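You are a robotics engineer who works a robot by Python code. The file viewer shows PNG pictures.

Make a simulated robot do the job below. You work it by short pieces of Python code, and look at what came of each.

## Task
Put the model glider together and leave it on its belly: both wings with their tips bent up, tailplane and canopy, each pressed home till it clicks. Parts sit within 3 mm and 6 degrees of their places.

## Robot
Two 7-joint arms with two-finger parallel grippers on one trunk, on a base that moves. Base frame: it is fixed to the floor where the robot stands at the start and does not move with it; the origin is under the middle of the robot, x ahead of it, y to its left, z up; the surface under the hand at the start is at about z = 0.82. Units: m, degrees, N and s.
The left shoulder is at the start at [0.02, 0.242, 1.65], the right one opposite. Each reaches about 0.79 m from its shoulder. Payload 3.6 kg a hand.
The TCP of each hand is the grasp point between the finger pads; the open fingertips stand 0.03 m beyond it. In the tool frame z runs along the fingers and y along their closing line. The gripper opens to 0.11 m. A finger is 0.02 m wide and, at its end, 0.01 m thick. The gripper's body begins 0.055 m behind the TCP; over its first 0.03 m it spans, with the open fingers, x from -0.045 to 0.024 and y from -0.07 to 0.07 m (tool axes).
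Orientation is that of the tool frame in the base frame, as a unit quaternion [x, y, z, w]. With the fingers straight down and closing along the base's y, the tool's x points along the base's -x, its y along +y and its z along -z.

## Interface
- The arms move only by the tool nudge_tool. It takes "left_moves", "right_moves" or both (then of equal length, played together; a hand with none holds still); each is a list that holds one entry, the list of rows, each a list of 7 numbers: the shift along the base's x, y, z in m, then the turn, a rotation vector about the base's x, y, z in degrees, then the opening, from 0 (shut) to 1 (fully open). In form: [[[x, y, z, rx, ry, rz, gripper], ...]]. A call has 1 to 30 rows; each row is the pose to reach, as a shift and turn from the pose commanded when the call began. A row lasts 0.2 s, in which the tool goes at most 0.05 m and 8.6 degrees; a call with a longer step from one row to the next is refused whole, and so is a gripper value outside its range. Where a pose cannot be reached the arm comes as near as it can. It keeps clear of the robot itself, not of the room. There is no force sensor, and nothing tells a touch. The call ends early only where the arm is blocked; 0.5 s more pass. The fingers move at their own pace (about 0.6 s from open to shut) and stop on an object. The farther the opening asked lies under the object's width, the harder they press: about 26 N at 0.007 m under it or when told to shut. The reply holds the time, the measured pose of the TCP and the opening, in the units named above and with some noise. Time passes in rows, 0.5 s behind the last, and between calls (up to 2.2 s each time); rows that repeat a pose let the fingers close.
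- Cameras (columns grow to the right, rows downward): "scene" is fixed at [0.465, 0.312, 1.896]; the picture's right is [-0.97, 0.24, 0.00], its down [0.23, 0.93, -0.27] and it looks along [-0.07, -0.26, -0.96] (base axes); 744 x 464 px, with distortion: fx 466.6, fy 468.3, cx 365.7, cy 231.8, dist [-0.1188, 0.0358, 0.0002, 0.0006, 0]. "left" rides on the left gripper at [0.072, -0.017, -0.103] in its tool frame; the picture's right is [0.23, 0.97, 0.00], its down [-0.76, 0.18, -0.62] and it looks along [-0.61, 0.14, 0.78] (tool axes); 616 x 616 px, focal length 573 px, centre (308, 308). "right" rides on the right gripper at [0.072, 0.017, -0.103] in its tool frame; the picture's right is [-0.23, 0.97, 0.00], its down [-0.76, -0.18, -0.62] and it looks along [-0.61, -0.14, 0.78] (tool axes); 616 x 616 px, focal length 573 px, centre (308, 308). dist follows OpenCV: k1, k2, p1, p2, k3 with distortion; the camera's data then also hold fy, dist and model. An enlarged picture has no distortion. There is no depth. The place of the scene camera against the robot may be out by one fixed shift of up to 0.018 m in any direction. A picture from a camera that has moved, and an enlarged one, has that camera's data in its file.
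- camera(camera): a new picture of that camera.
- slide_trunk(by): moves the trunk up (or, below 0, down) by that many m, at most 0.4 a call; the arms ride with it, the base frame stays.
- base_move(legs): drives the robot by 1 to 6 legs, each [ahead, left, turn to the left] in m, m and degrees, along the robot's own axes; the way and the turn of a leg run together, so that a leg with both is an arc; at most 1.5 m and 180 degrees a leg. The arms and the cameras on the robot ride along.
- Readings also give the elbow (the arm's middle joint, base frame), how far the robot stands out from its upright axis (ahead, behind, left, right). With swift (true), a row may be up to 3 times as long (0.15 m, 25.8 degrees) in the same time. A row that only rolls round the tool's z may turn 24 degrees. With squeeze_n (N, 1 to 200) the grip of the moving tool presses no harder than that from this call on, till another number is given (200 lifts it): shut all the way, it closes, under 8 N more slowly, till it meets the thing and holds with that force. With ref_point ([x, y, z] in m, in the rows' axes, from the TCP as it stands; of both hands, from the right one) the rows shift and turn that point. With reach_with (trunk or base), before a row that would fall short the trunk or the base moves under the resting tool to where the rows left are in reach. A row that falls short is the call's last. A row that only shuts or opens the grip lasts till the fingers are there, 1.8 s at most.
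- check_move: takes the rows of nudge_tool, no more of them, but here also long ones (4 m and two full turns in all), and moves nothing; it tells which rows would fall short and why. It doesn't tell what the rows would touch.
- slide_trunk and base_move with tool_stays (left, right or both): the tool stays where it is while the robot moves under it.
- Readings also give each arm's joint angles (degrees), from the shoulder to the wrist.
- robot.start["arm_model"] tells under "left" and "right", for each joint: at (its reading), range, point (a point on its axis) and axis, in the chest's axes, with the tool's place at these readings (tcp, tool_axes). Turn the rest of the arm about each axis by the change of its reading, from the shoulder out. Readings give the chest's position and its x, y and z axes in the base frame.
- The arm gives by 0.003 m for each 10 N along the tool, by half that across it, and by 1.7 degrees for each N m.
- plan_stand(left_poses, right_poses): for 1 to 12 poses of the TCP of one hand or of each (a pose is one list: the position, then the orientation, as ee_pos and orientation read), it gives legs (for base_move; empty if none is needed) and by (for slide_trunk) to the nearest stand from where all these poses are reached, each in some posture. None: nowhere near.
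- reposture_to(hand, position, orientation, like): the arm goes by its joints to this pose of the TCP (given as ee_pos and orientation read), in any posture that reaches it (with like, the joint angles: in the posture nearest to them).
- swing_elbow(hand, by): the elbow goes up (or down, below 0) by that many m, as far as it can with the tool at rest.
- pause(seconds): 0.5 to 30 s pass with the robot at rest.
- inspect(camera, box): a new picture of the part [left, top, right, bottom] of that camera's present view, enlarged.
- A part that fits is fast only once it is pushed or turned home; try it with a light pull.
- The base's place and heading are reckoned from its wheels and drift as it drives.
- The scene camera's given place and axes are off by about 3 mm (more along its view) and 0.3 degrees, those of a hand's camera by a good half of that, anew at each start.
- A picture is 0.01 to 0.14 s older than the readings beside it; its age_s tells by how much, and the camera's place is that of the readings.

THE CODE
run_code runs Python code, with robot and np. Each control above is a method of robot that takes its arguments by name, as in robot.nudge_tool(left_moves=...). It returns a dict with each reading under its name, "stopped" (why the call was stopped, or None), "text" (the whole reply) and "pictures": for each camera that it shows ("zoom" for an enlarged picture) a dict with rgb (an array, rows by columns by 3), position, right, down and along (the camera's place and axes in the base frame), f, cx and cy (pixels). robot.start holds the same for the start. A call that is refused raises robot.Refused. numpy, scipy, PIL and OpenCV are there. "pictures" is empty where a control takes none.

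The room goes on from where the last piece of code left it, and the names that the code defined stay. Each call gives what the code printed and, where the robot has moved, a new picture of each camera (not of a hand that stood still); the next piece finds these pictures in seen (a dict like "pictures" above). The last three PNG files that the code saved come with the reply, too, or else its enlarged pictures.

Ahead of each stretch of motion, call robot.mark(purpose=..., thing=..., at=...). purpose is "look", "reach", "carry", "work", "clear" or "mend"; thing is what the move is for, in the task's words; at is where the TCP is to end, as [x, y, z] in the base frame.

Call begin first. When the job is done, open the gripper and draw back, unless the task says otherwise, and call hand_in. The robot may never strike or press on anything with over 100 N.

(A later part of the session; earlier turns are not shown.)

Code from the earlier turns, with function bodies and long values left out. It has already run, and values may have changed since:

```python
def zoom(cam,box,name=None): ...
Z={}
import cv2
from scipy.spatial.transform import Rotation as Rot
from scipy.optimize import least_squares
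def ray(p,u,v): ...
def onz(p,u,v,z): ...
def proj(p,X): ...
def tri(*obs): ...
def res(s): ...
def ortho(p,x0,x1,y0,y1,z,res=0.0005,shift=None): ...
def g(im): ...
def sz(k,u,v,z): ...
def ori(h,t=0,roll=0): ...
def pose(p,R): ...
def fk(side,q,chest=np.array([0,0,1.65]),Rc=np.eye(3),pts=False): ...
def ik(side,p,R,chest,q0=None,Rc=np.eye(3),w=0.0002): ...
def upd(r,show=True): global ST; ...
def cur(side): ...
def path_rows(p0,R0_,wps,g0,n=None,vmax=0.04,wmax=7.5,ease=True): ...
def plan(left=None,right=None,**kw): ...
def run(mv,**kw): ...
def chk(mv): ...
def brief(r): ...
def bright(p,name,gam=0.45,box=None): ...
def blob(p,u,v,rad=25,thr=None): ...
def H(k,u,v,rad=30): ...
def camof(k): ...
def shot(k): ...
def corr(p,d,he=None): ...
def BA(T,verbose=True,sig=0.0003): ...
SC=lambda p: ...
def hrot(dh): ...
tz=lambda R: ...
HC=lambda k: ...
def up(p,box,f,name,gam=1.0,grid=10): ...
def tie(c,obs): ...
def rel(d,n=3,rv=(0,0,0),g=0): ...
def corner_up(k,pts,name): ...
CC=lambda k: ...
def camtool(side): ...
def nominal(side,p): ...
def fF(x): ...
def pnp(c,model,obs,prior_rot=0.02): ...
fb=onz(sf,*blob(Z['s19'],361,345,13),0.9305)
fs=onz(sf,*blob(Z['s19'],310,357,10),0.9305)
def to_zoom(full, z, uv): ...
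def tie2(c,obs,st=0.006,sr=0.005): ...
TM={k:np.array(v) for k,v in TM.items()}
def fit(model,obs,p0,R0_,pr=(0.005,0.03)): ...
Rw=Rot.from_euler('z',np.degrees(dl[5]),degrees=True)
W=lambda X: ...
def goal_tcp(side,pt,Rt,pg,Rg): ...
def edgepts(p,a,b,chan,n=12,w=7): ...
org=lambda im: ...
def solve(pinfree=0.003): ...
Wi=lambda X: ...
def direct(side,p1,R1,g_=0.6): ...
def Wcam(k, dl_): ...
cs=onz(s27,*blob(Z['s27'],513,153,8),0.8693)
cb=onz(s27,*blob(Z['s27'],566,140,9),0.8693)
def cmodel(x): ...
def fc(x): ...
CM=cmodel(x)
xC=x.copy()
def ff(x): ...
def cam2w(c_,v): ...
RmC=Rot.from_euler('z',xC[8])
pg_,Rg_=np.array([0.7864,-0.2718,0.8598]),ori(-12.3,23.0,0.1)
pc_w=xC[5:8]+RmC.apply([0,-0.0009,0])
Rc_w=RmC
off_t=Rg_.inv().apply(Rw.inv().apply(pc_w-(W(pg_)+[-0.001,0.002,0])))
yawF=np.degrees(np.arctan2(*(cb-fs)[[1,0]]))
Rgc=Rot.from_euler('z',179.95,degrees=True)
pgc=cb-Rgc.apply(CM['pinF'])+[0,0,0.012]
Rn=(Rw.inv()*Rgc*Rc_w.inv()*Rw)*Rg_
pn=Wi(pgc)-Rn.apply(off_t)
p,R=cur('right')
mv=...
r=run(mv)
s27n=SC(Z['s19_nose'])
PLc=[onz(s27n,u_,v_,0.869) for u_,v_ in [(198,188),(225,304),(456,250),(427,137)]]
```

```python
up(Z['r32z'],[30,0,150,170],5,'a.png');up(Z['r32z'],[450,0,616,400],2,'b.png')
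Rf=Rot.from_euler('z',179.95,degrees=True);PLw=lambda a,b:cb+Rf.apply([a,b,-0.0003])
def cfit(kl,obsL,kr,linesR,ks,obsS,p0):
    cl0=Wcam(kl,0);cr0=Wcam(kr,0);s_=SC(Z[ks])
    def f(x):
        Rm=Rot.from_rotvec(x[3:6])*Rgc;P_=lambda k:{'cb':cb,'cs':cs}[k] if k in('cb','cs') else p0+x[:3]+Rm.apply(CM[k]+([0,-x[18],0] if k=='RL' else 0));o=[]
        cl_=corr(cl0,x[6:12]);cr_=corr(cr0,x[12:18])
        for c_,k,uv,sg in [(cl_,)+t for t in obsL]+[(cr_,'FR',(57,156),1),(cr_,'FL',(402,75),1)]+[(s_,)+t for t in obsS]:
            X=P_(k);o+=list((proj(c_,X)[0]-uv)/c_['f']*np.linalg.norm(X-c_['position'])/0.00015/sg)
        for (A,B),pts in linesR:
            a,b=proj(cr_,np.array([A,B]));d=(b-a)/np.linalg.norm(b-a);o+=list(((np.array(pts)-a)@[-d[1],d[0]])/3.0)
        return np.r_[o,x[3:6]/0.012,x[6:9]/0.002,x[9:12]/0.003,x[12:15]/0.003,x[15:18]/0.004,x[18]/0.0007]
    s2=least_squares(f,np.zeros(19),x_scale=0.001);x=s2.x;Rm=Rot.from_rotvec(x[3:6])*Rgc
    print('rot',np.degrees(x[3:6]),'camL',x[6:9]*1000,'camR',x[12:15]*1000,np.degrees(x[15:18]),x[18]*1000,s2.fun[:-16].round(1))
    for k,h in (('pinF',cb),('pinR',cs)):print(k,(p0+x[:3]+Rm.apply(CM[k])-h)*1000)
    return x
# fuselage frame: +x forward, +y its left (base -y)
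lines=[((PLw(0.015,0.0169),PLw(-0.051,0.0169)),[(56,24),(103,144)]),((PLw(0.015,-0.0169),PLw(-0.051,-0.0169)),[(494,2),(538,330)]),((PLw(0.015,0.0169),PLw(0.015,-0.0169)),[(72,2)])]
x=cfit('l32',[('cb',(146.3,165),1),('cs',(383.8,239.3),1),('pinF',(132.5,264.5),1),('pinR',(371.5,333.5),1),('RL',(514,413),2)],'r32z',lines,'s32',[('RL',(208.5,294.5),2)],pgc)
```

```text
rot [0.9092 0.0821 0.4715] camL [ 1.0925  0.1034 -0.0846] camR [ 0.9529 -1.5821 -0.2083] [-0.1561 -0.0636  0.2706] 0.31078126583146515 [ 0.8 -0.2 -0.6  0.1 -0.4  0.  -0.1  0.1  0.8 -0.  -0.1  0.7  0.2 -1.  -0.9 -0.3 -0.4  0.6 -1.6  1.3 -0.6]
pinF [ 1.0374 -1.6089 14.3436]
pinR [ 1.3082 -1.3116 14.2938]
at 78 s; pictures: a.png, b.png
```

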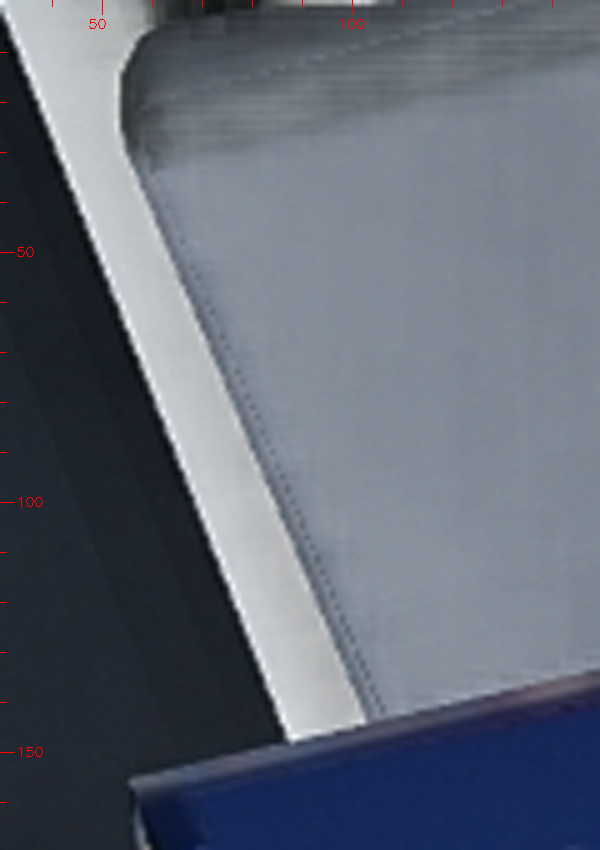

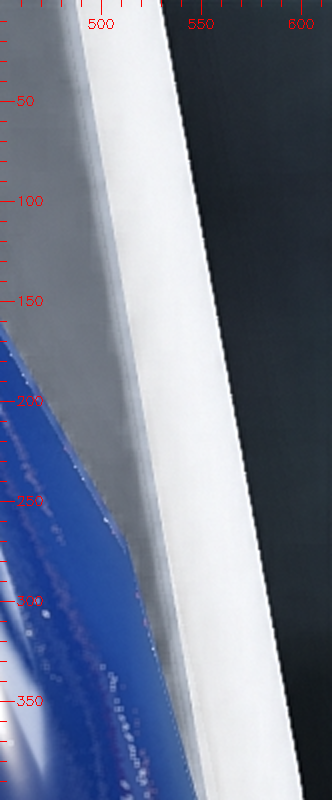

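```python
lines=[((PLw(0.015,0.0169),PLw(-0.051,0.0169)),[(56,31),(103,143)]),((PLw(0.015,-0.0169),PLw(-0.051,-0.0169)),[(488,2),(540,330)]),((PLw(0.015,0.0169),PLw(0.015,-0.0169)),[(70,18),(130,2)])]
x=cfit('l32',[('cb',(146.3,165),1),('cs',(383.8,239.3),1),('pinF',(132.5,264.5),1),('pinR',(371.5,333.5),1),('RL',(514,413),2)],'r32z',lines,'s32',[('RL',(208.5,294.5),2)],pgc)
Rm=Rot.from_rotvec(x[3:6])*Rgc;e_=np.mean([pgc+x[:3]+Rm.apply(CM[k])-h for k,h in (('pinF',cb),('pinR',cs))],0)
D=Rw.inv().apply(-e_+[0,0,0.0025]);print(D)
robot.mark(purpose='carry',thing='canopy',at=(cur('right')[0]+D+[0,0,-0.012]).tolist())
r=run({'right_moves':[rel(D,3)]})
Z['l33']=zoom('left',[90,120,260,290],'a.png');Z['r33z']=zoom('right',[170,0,390,220],'b.png');Z['s33']=zoom('scene',[340,205,440,275]);up(Z['s33'],[170,250,270,330],8,'c.png')
```

```text
rot [ 0.7843 -0.3738  0.3028] camL [ 1.0076 -0.2159 -0.2835] camR [ 0.5683 -1.2304  0.3657] [-0.1039  0.1746  0.0879] 0.45569283168447183 [ 1.   0.5 -0.1  0.4 -0.6 -1.3 -0.6  0.3  0.7  0.2  0.8  1.3 -0.3 -0.4 -0.3 -0.5 -0.2 -0.  -0.5  0.3  0.9  0.9]
pinF [ 0.8768 -1.597  14.0656]
pinR [ 1.1474 -1.4077 14.3014]
[-0.001   0.0015 -0.0117]
t 78.8 stopped None ["right joints allow a turn about the tool's z of: [70.0, -340.0]"]
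left [0.3556 0.2681 0.9412] h,t,roll [-68.3  45.2   0.2] gap 0.1098 q [34.1, 24.4, -38.0, 86.2, 105.0, -92.5, -38.7] elb [0.0171, 0.3945, 1.0622]
right [0.3655 0.075  0.9114] h,t,roll [ 1.3 22.7  0.1] gap 0.0367 q [17.1, 11.3, -49.0, 112.5, 46.7, -136.5, 125.6] elb [0.2518, -0.2032, 1.0055]
chest [0.0202, -0.0071, 1.3035] base [-0.0014, -0.0195, 28.4] out [0.525, 0.299, 0.432, 0.35]
at 79 s; pictures: scene, right, a.png, b.png, c.png
```

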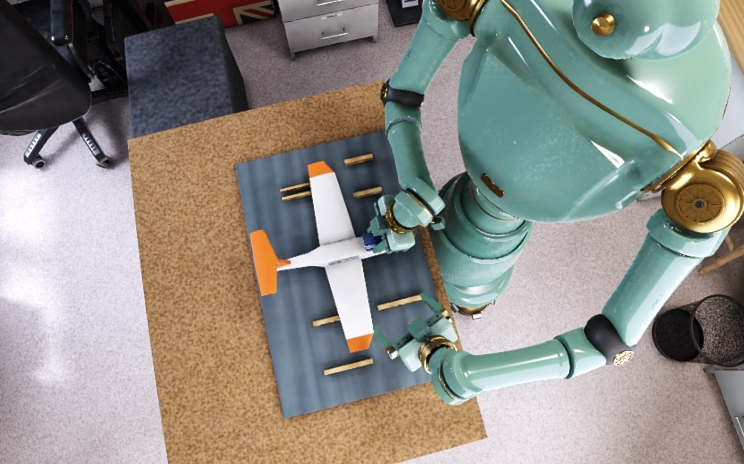

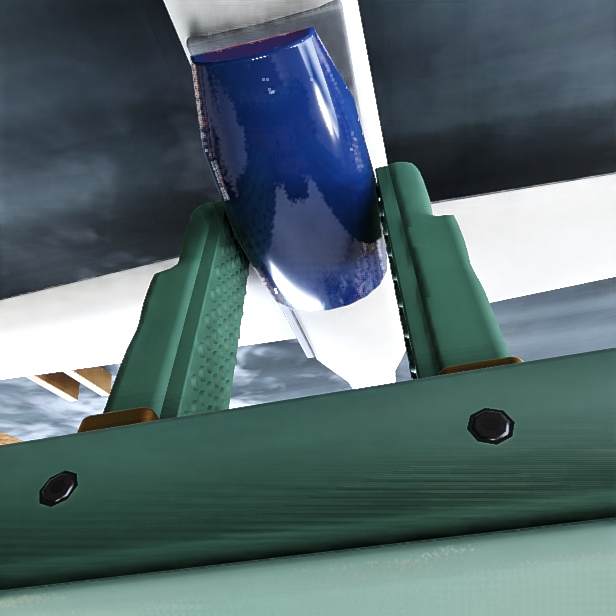

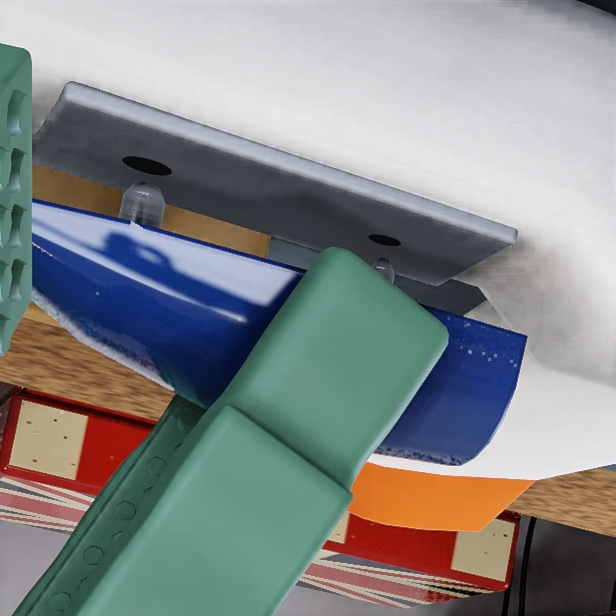

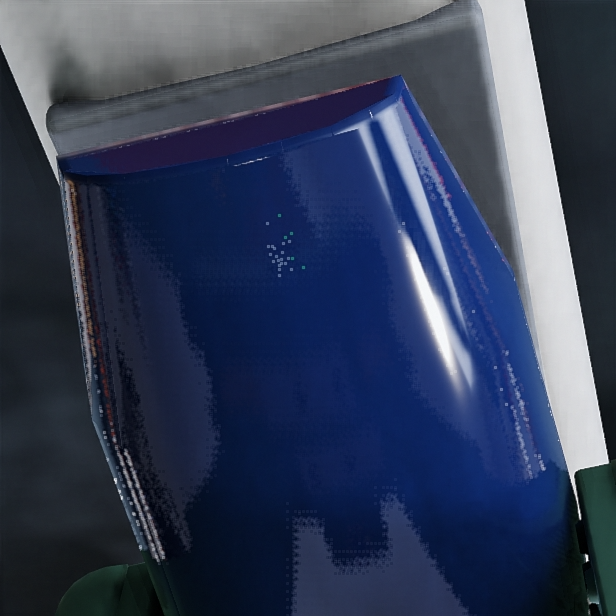

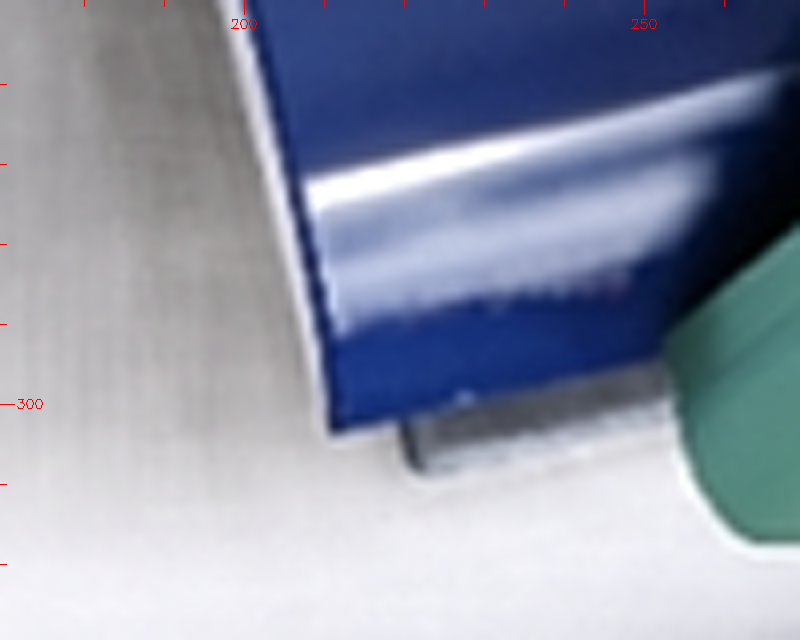

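```python
up(Z['l33'],[100,140,430,300],3,'a.png',gam=0.6);up(Z['r33z'],[30,80,150,200],5,'b.png');up(Z['r33z'],[420,0,616,350],2,'c.png')
lines=[((PLw(0.015,0.0169),PLw(-0.051,0.0169)),[(50,132),(59,155)]),((PLw(0.015,-0.0169),PLw(-0.051,-0.0169)),[(485,15),(535,325)]),((PLw(0.015,0.0169),PLw(0.015,-0.0169)),[(66,121),(470,12)])]
x=cfit('l33',[('cb',(147,166),1),('cs',(384.5,240),1),('pinF',(145.5,185),1),('pinR',(383.5,260),1),('RL',(526,337),2)],'r33z',lines,'s33',[('RL',(210.5,304),2)],pgc-[0,0,0.0095])
```

```text
rot [ 0.802  -0.4402  0.3087] camL [ 1.1593 -0.1831 -0.2812] camR [ 1.057  -1.6695 -1.008 ] [-0.0684  0.0423  0.0541] 0.5905328434048894 [ 0.8 -0.1 -0.3  0.5 -0.2 -0.4 -0.6 -0.1  0.8  0.3  0.7  1.1 -0.3 -0.7 -0.3 -0.6 -0.4  0.  -0.4  0.3  1.4 -0.6]
pinF [ 0.3529 -1.0841  2.4263]
pinR [ 0.6233 -0.8914  2.7038]
at 79 s; pictures: a.png, b.png, c.png
```

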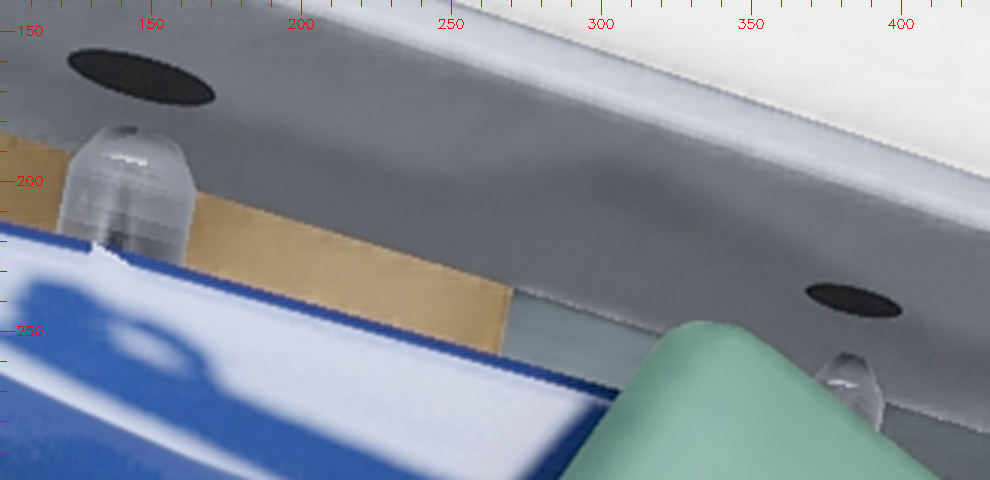

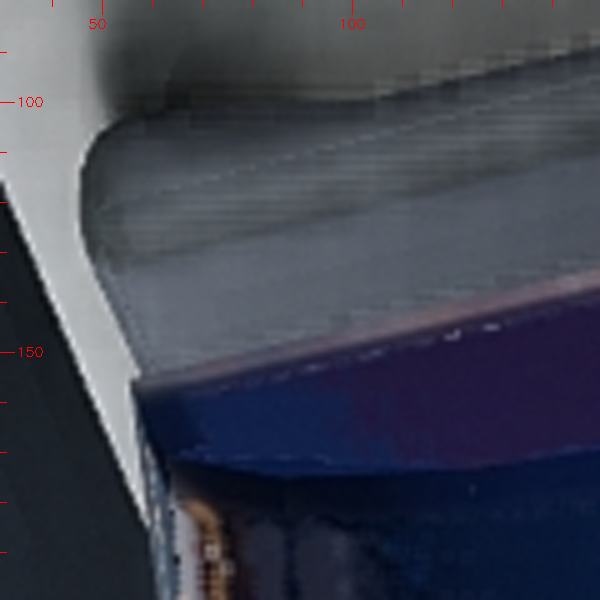

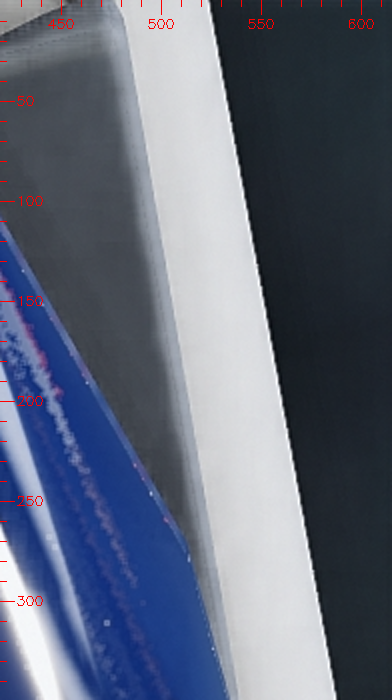

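```python
robot.mark(purpose='work',thing='canopy',at=(cur('right')[0]+[-0.0004,0.0009,-0.0125]).tolist())
r=run({'right_moves':[[[-0.0004,0.0009,-0.0005,0,0,0,0],[-0.0004,0.0009,-0.0025,0,0,0,0],[-0.0004,0.0009,-0.005,0,0,0,0],[-0.0004,0.0009,-0.0075,0,0,0,0]]]})
Z['l34']=zoom('left',[90,120,260,290],'a.png');Z['r34z']=zoom('right',[170,0,390,220],'b.png')
```

```text
t 80.0 stopped None ["right joints allow a turn about the tool's z of: [70.0, -340.0]"]
left [0.3555 0.2681 0.9413] h,t,roll [-68.3  45.2   0.2] gap 0.1098 q [34.1, 24.5, -38.0, 86.2, 105.0, -92.5, -38.6] elb [0.0171, 0.3945, 1.0622]
right [0.3671 0.0757 0.9037] h,t,roll [ 1.3 22.7  0.1] gap 0.0367 q [17.9, 12.2, -50.5, 111.2, 46.2, -134.0, 125.8] elb [0.2595, -0.2023, 1.0081]
chest [0.0201, -0.0071, 1.3034] base [-0.0014, -0.0195, 28.4] out [0.524, 0.299, 0.432, 0.353]
at 80 s; pictures: scene, right, a.png, b.png
```

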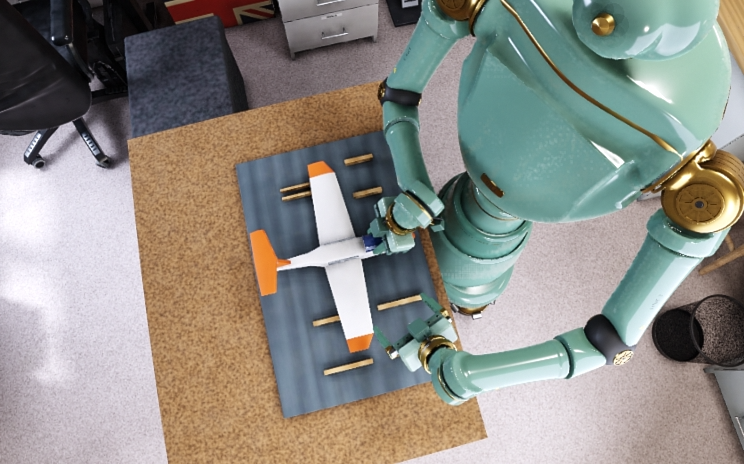

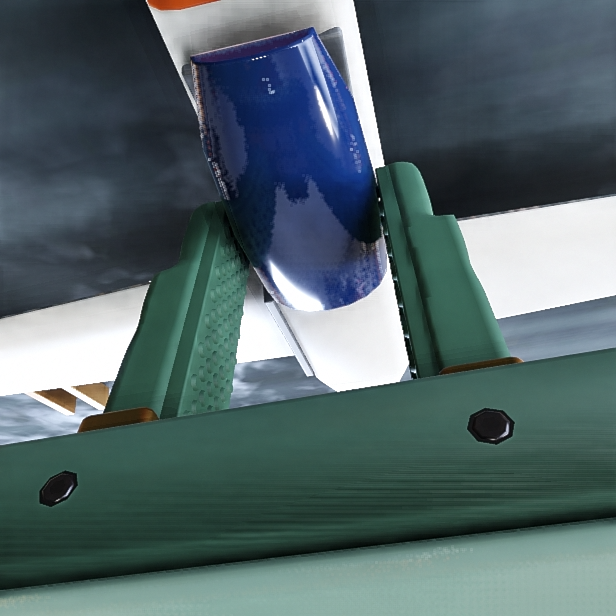

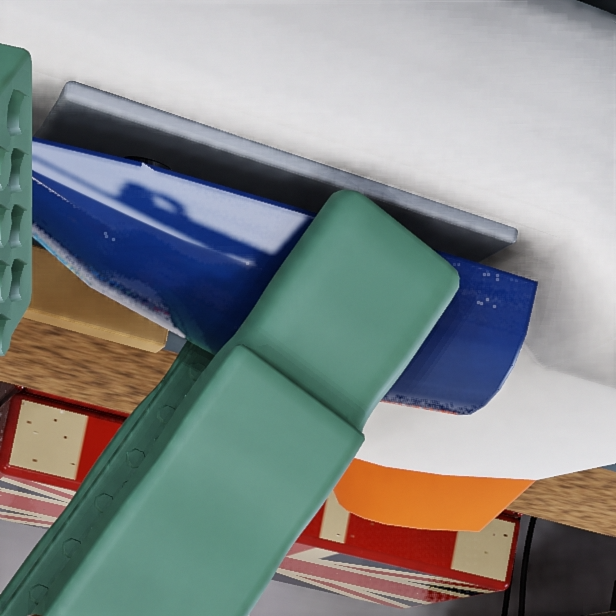

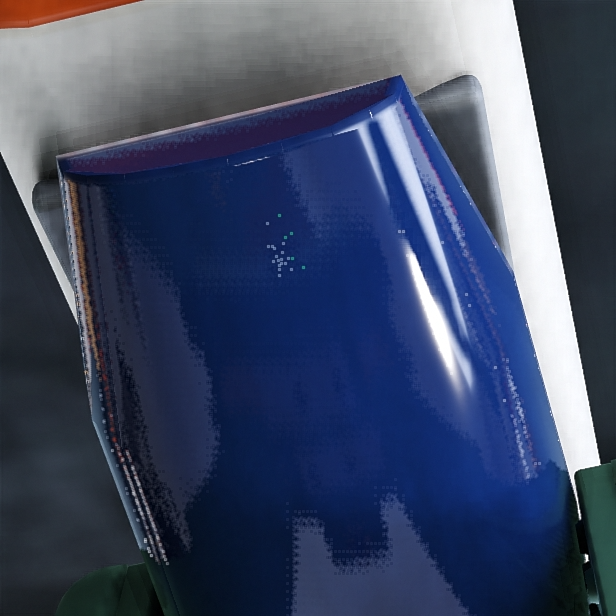

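```python
robot.mark(purpose='work',thing='canopy',at=(cur('right')[0]+[0,0,-0.005]).tolist())
r=run({'right_moves':[[[0,0,-0.0025,0,0,0,0],[0,0,-0.005,0,0,0,0],[0.0003,0,-0.007,0,0,0,0],[0.0006,0,-0.009,0,0,0,0],[0.0009,0,-0.011,0,0,0,0]]]})
Z['l35']=zoom('left',[90,120,260,290],'a.png');Z['r35z']=zoom('right',[170,0,390,220],'b.png')
```

```text
t 81.2 stopped None ["right joints allow a turn about the tool's z of: [70.0, -340.0]"]
left [0.3541 0.2664 0.9421] h,t,roll [-68.4  45.1   0.4] gap 0.1098 q [34.1, 24.4, -38.0, 86.2, 105.0, -92.5, -38.7] elb [0.0159, 0.3933, 1.0623]
right [0.3665 0.0769 0.8985] h,t,roll [ 1.4 23.  -0.5] gap 0.0367 q [18.1, 12.2, -51.0, 110.0, 45.3, -132.9, 125.4] elb [0.2578, -0.2035, 1.0086]
chest [0.0178, -0.0081, 1.3026] base [-0.0014, -0.0195, 28.4] out [0.523, 0.299, 0.432, 0.352]
at 81 s; pictures: scene, right, a.png, b.png
```

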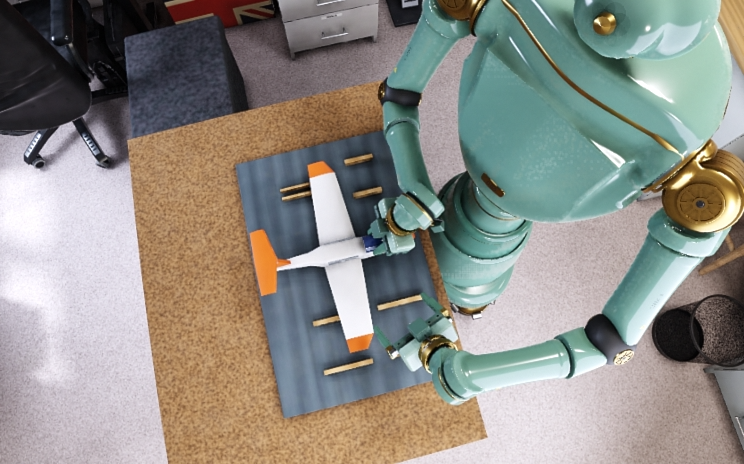

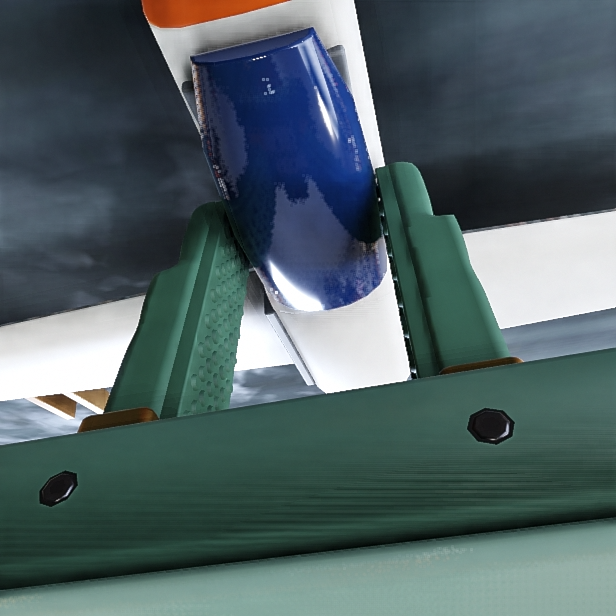

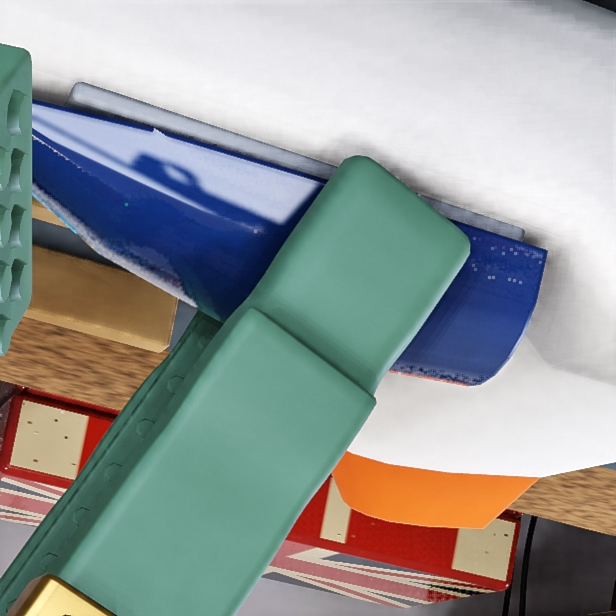

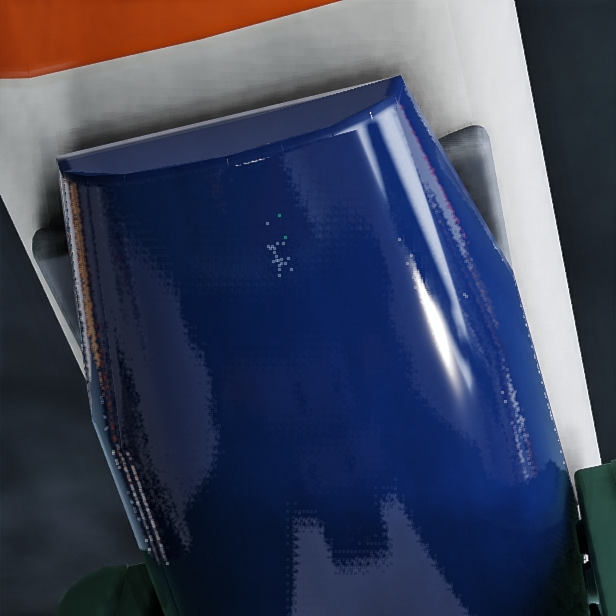

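```python
robot.mark(purpose='work',thing='canopy',at=(cur('right')[0]+[0,0,0.004]).tolist())
r=run({'right_moves':[[[-0.0004,0,0.003,0,0,0,0],[-0.0009,0,0.006,0,0,0,0],[-0.0009,0,0.008,0,0,0,0],[-0.0009,0,0.0105,0,0,0,0]]]})
Z['l36']=zoom('left',[90,120,260,290],'a.png');Z['r36z']=zoom('right',[170,0,390,220],'b.png')
```

```text
t 82.5 stopped None ["right joints allow a turn about the tool's z of: [70.0, -340.0]"]
left [0.3553 0.2665 0.942 ] h,t,roll [-68.3  45.    0.3] gap 0.1098 q [34.1, 24.5, -38.0, 86.3, 105.0, -92.5, -38.6] elb [0.0164, 0.3913, 1.0638]
right [0.3669 0.0764 0.9027] h,t,roll [ 1.3 22.7  0.1] gap 0.0368 q [17.7, 12.1, -50.3, 111.1, 45.6, -133.6, 125.3] elb [0.2517, -0.2035, 1.0088]
chest [0.0203, -0.0073, 1.303] base [-0.0013, -0.0195, 28.4] out [0.525, 0.299, 0.432, 0.352]
at 82 s; pictures: scene, right, a.png, b.png
```

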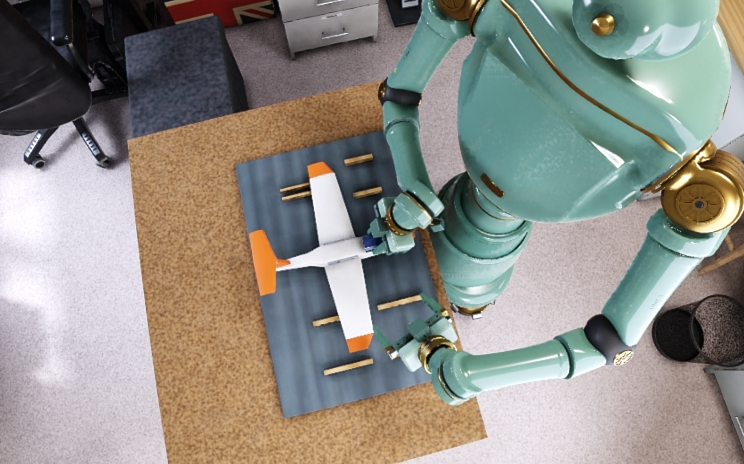

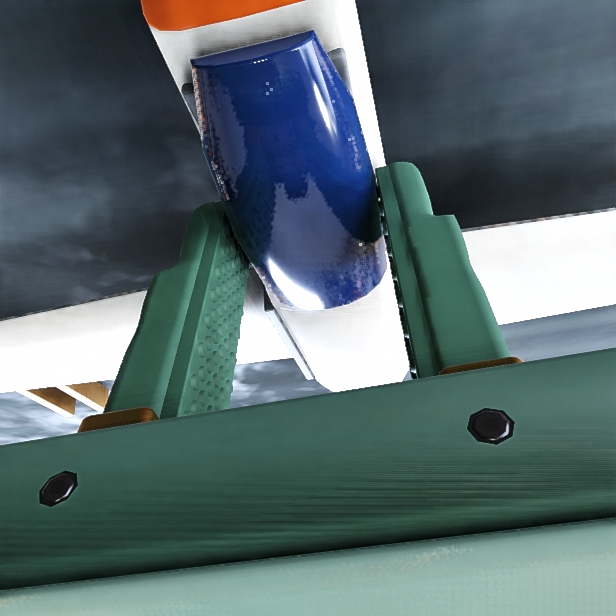

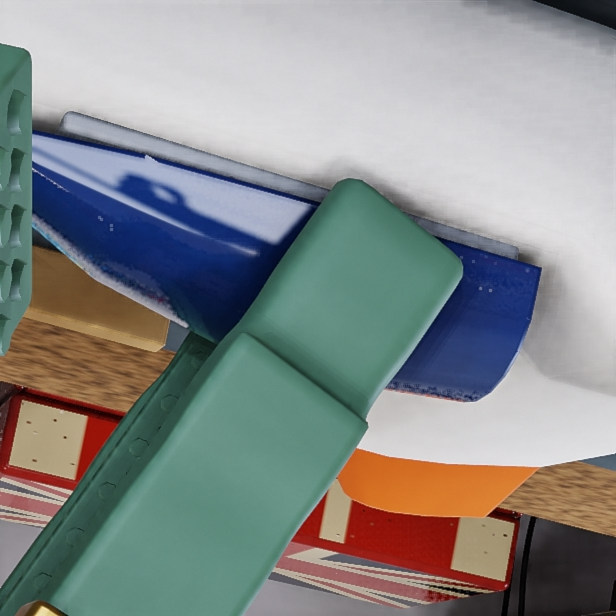

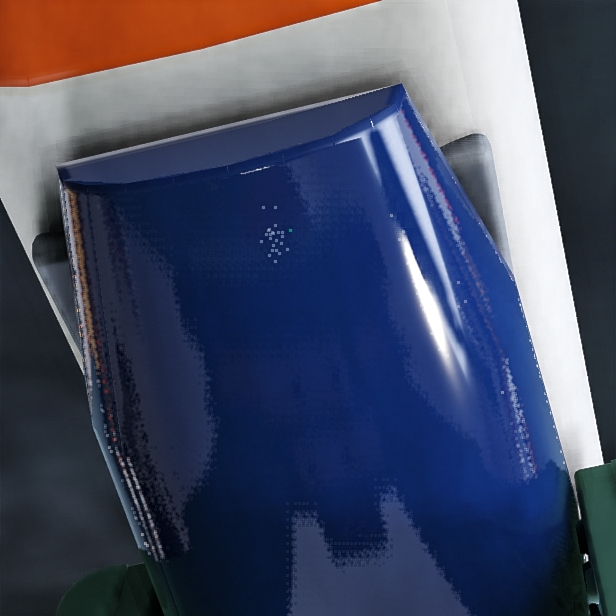

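```python
robot.mark(purpose='clear',thing='glider',at=[0.40,-0.12,1.0])
r=run({'right_moves':[[[0.0003,0,-0.0025,0,0,0,0],[0.0006,0,-0.0048,0,0,0,0],[0.0006,0,-0.0048,0,0,0,0.62]]]})
Z['l37']=zoom('left',[90,120,260,290],'a.png')
pl,Rl=cur('left');pr,Rr_=cur('right')
mv=plan(left=[(pl-0.08*tz(Rl),Rl,1.0)],right=[(pr+[-0.005,0,0.05],Rr_,0.75),([0.42,-0.13,1.0],Rr_,1.0)],vmax=0.035)
if r['right_finger_gap']>0.06 and chk(mv): r=run(mv)
Z['s38']=zoom('scene',[235,145,435,370],'b.png');Z['l38']=zoom('left',[40,0,560,400],'c.png')
```

```text
t 83.3 stopped None ["right joints allow a turn about the tool's z of: [70.0, -340.0]"]
left [0.3552 0.2664 0.9418] h,t,roll [-68.3  45.    0.3] gap 0.1098 q [34.1, 24.5, -38.0, 86.3, 105.0, -92.5, -38.6] elb [0.0164, 0.3913, 1.0638]
right [0.3673 0.0767 0.8988] h,t,roll [ 1.2 23.1 -0. ] gap 0.0675 q [17.9, 12.4, -51.0, 110.2, 44.7, -132.2, 125.1] elb [0.2577, -0.2031, 1.0064]
chest [0.0202, -0.0074, 1.303] base [-0.0014, -0.0195, 28.4] out [0.525, 0.299, 0.432, 0.353]
CHECK 9 every row is in reach
t 85.5 stopped None ["left joints allow a turn about the tool's z of: [150.0, -220.0]", "right joints allow a turn about the tool's z of: [90.0, -300.0]"]
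left [0.3334 0.3194 0.9992] h,t,roll [-68.3  45.    0.3] gap 0.1098 q [38.0, 33.6, -35.8, 91.5, 116.4, -98.4, -34.2] elb [-0.0034, 0.4339, 1.0933]
right [ 0.4181 -0.1307  0.9971] h,t,roll [ 1.  22.7  0.4] gap 0.1081 q [-4.0, 32.4, -8.8, 143.7, 73.3, -145.3, 112.7] elb [0.223, -0.3557, 1.0358]
chest [0.0201, -0.0075, 1.3032] base [-0.0014, -0.0195, 28.4] out [0.531, 0.299, 0.478, 0.476]
at 86 s; pictures: scene, right, left, a.png, b.png, c.png
```

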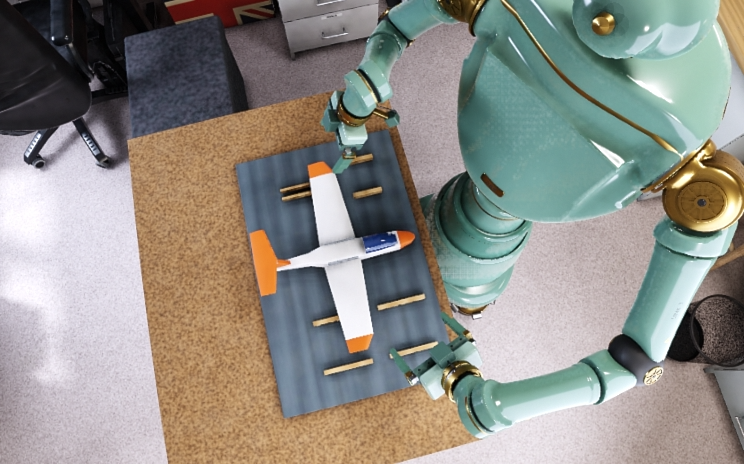

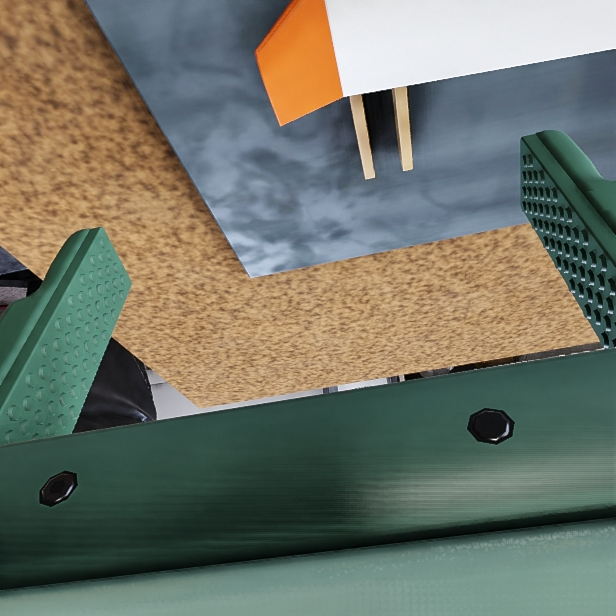

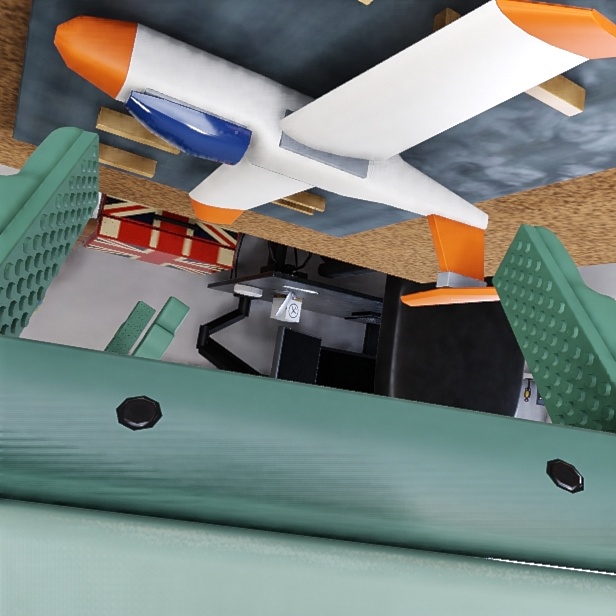

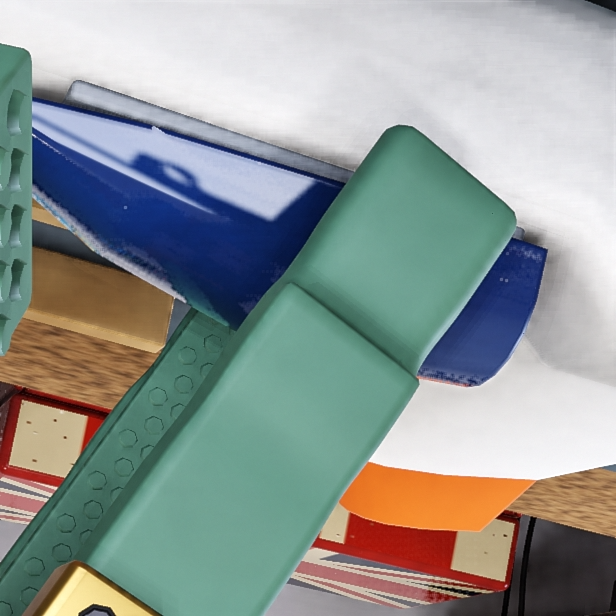

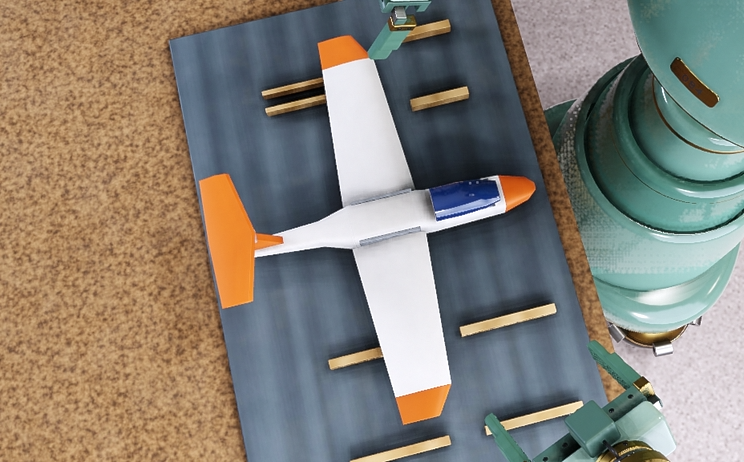

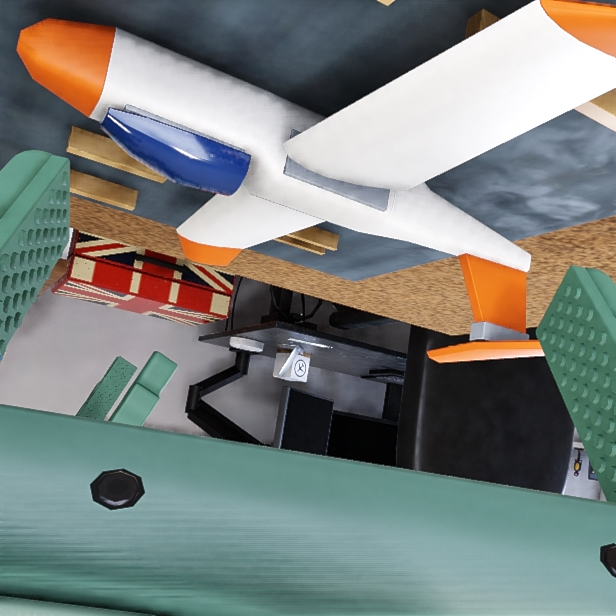

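```python
Z['s39']=zoom('scene',[305,222,385,278]);up(Z['s39'],[120,40,720,440],2,'a.png')
Z['l39c']=zoom('left',[110,50,380,210],'b.png');Z['l39t']=zoom('left',[395,235,505,345],'c.png')
Z['s39t']=zoom('scene',[225,222,325,300])
s=SC(Z['s39t']);im=Z['s39t']['rgb'].astype(int);m=((im[...,0]-im[...,2])>130).astype(np.uint8)
Rg=Rot.from_euler('z',179.95,degrees=True);ctr=fb-Rg.apply([0.0136,0,0])+[0,0,0.0015]
cn=max(cv2.findContours(m,cv2.RETR_EXTERNAL,cv2.CHAIN_APPROX_NONE)[0],key=len)[:,0]
for k in ['TE far','LE far','TE near','LE near']:
    uv=proj(s,ctr+Rg.apply(TM[k]))[0];print(k,'outline off by mm',round(np.linalg.norm(cn-uv,axis=1).min()/s['f']*1010,2))
```

```text
TE far outline off by mm 0.26
LE far outline off by mm 0.45
TE near outline off by mm 0.76
LE near outline off by mm 0.81
at 86 s; pictures: a.png, b.png, c.png
```

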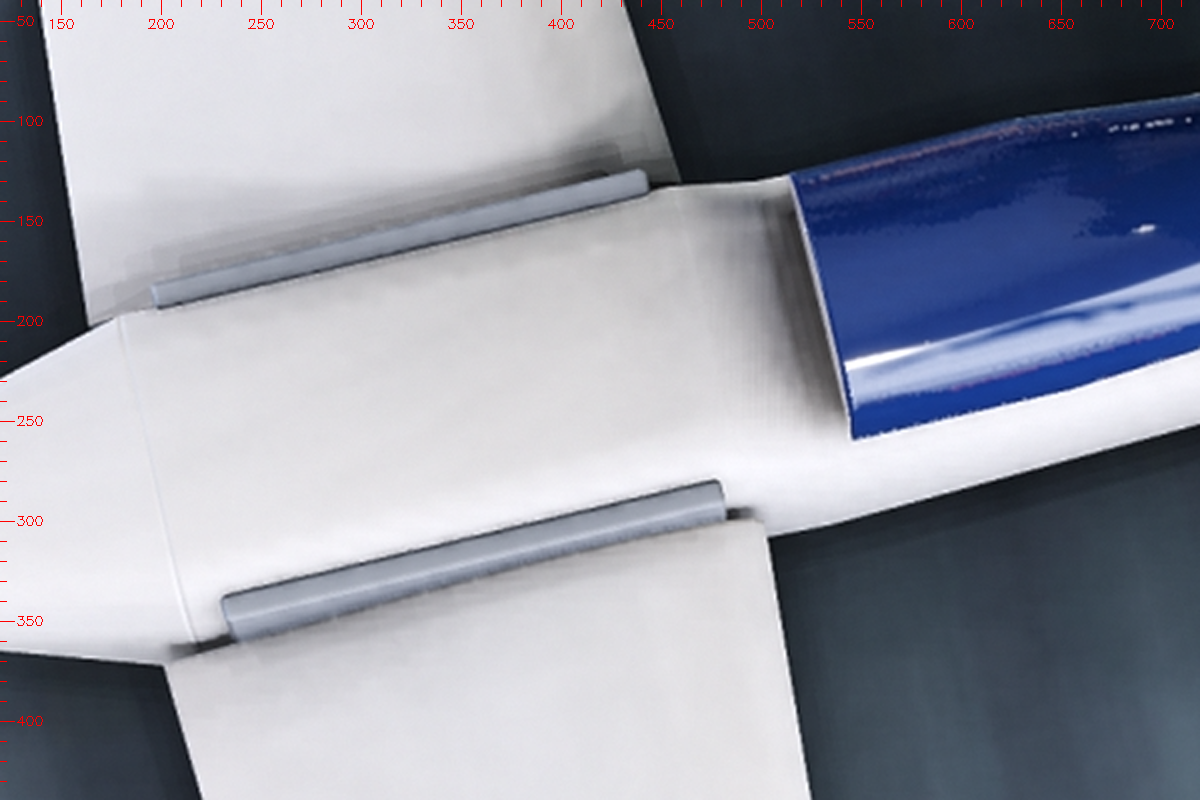

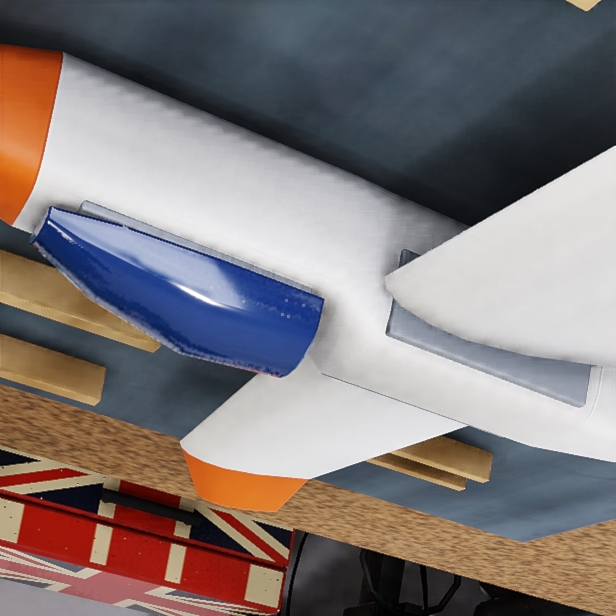

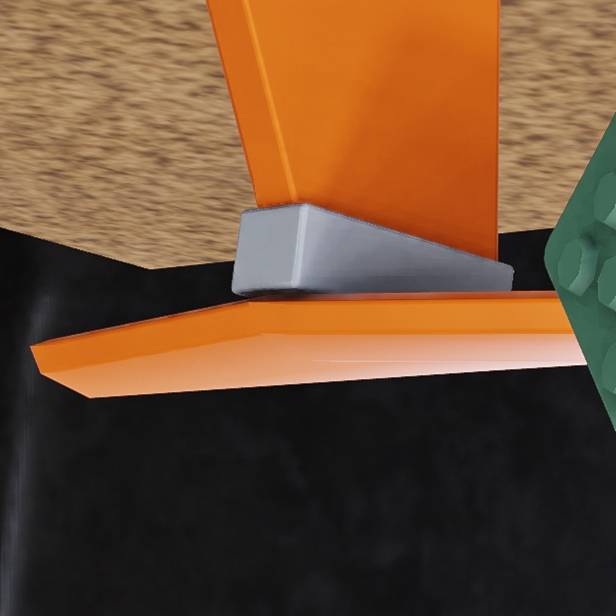

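Request:
hand_in()

```text
Handed in.
```

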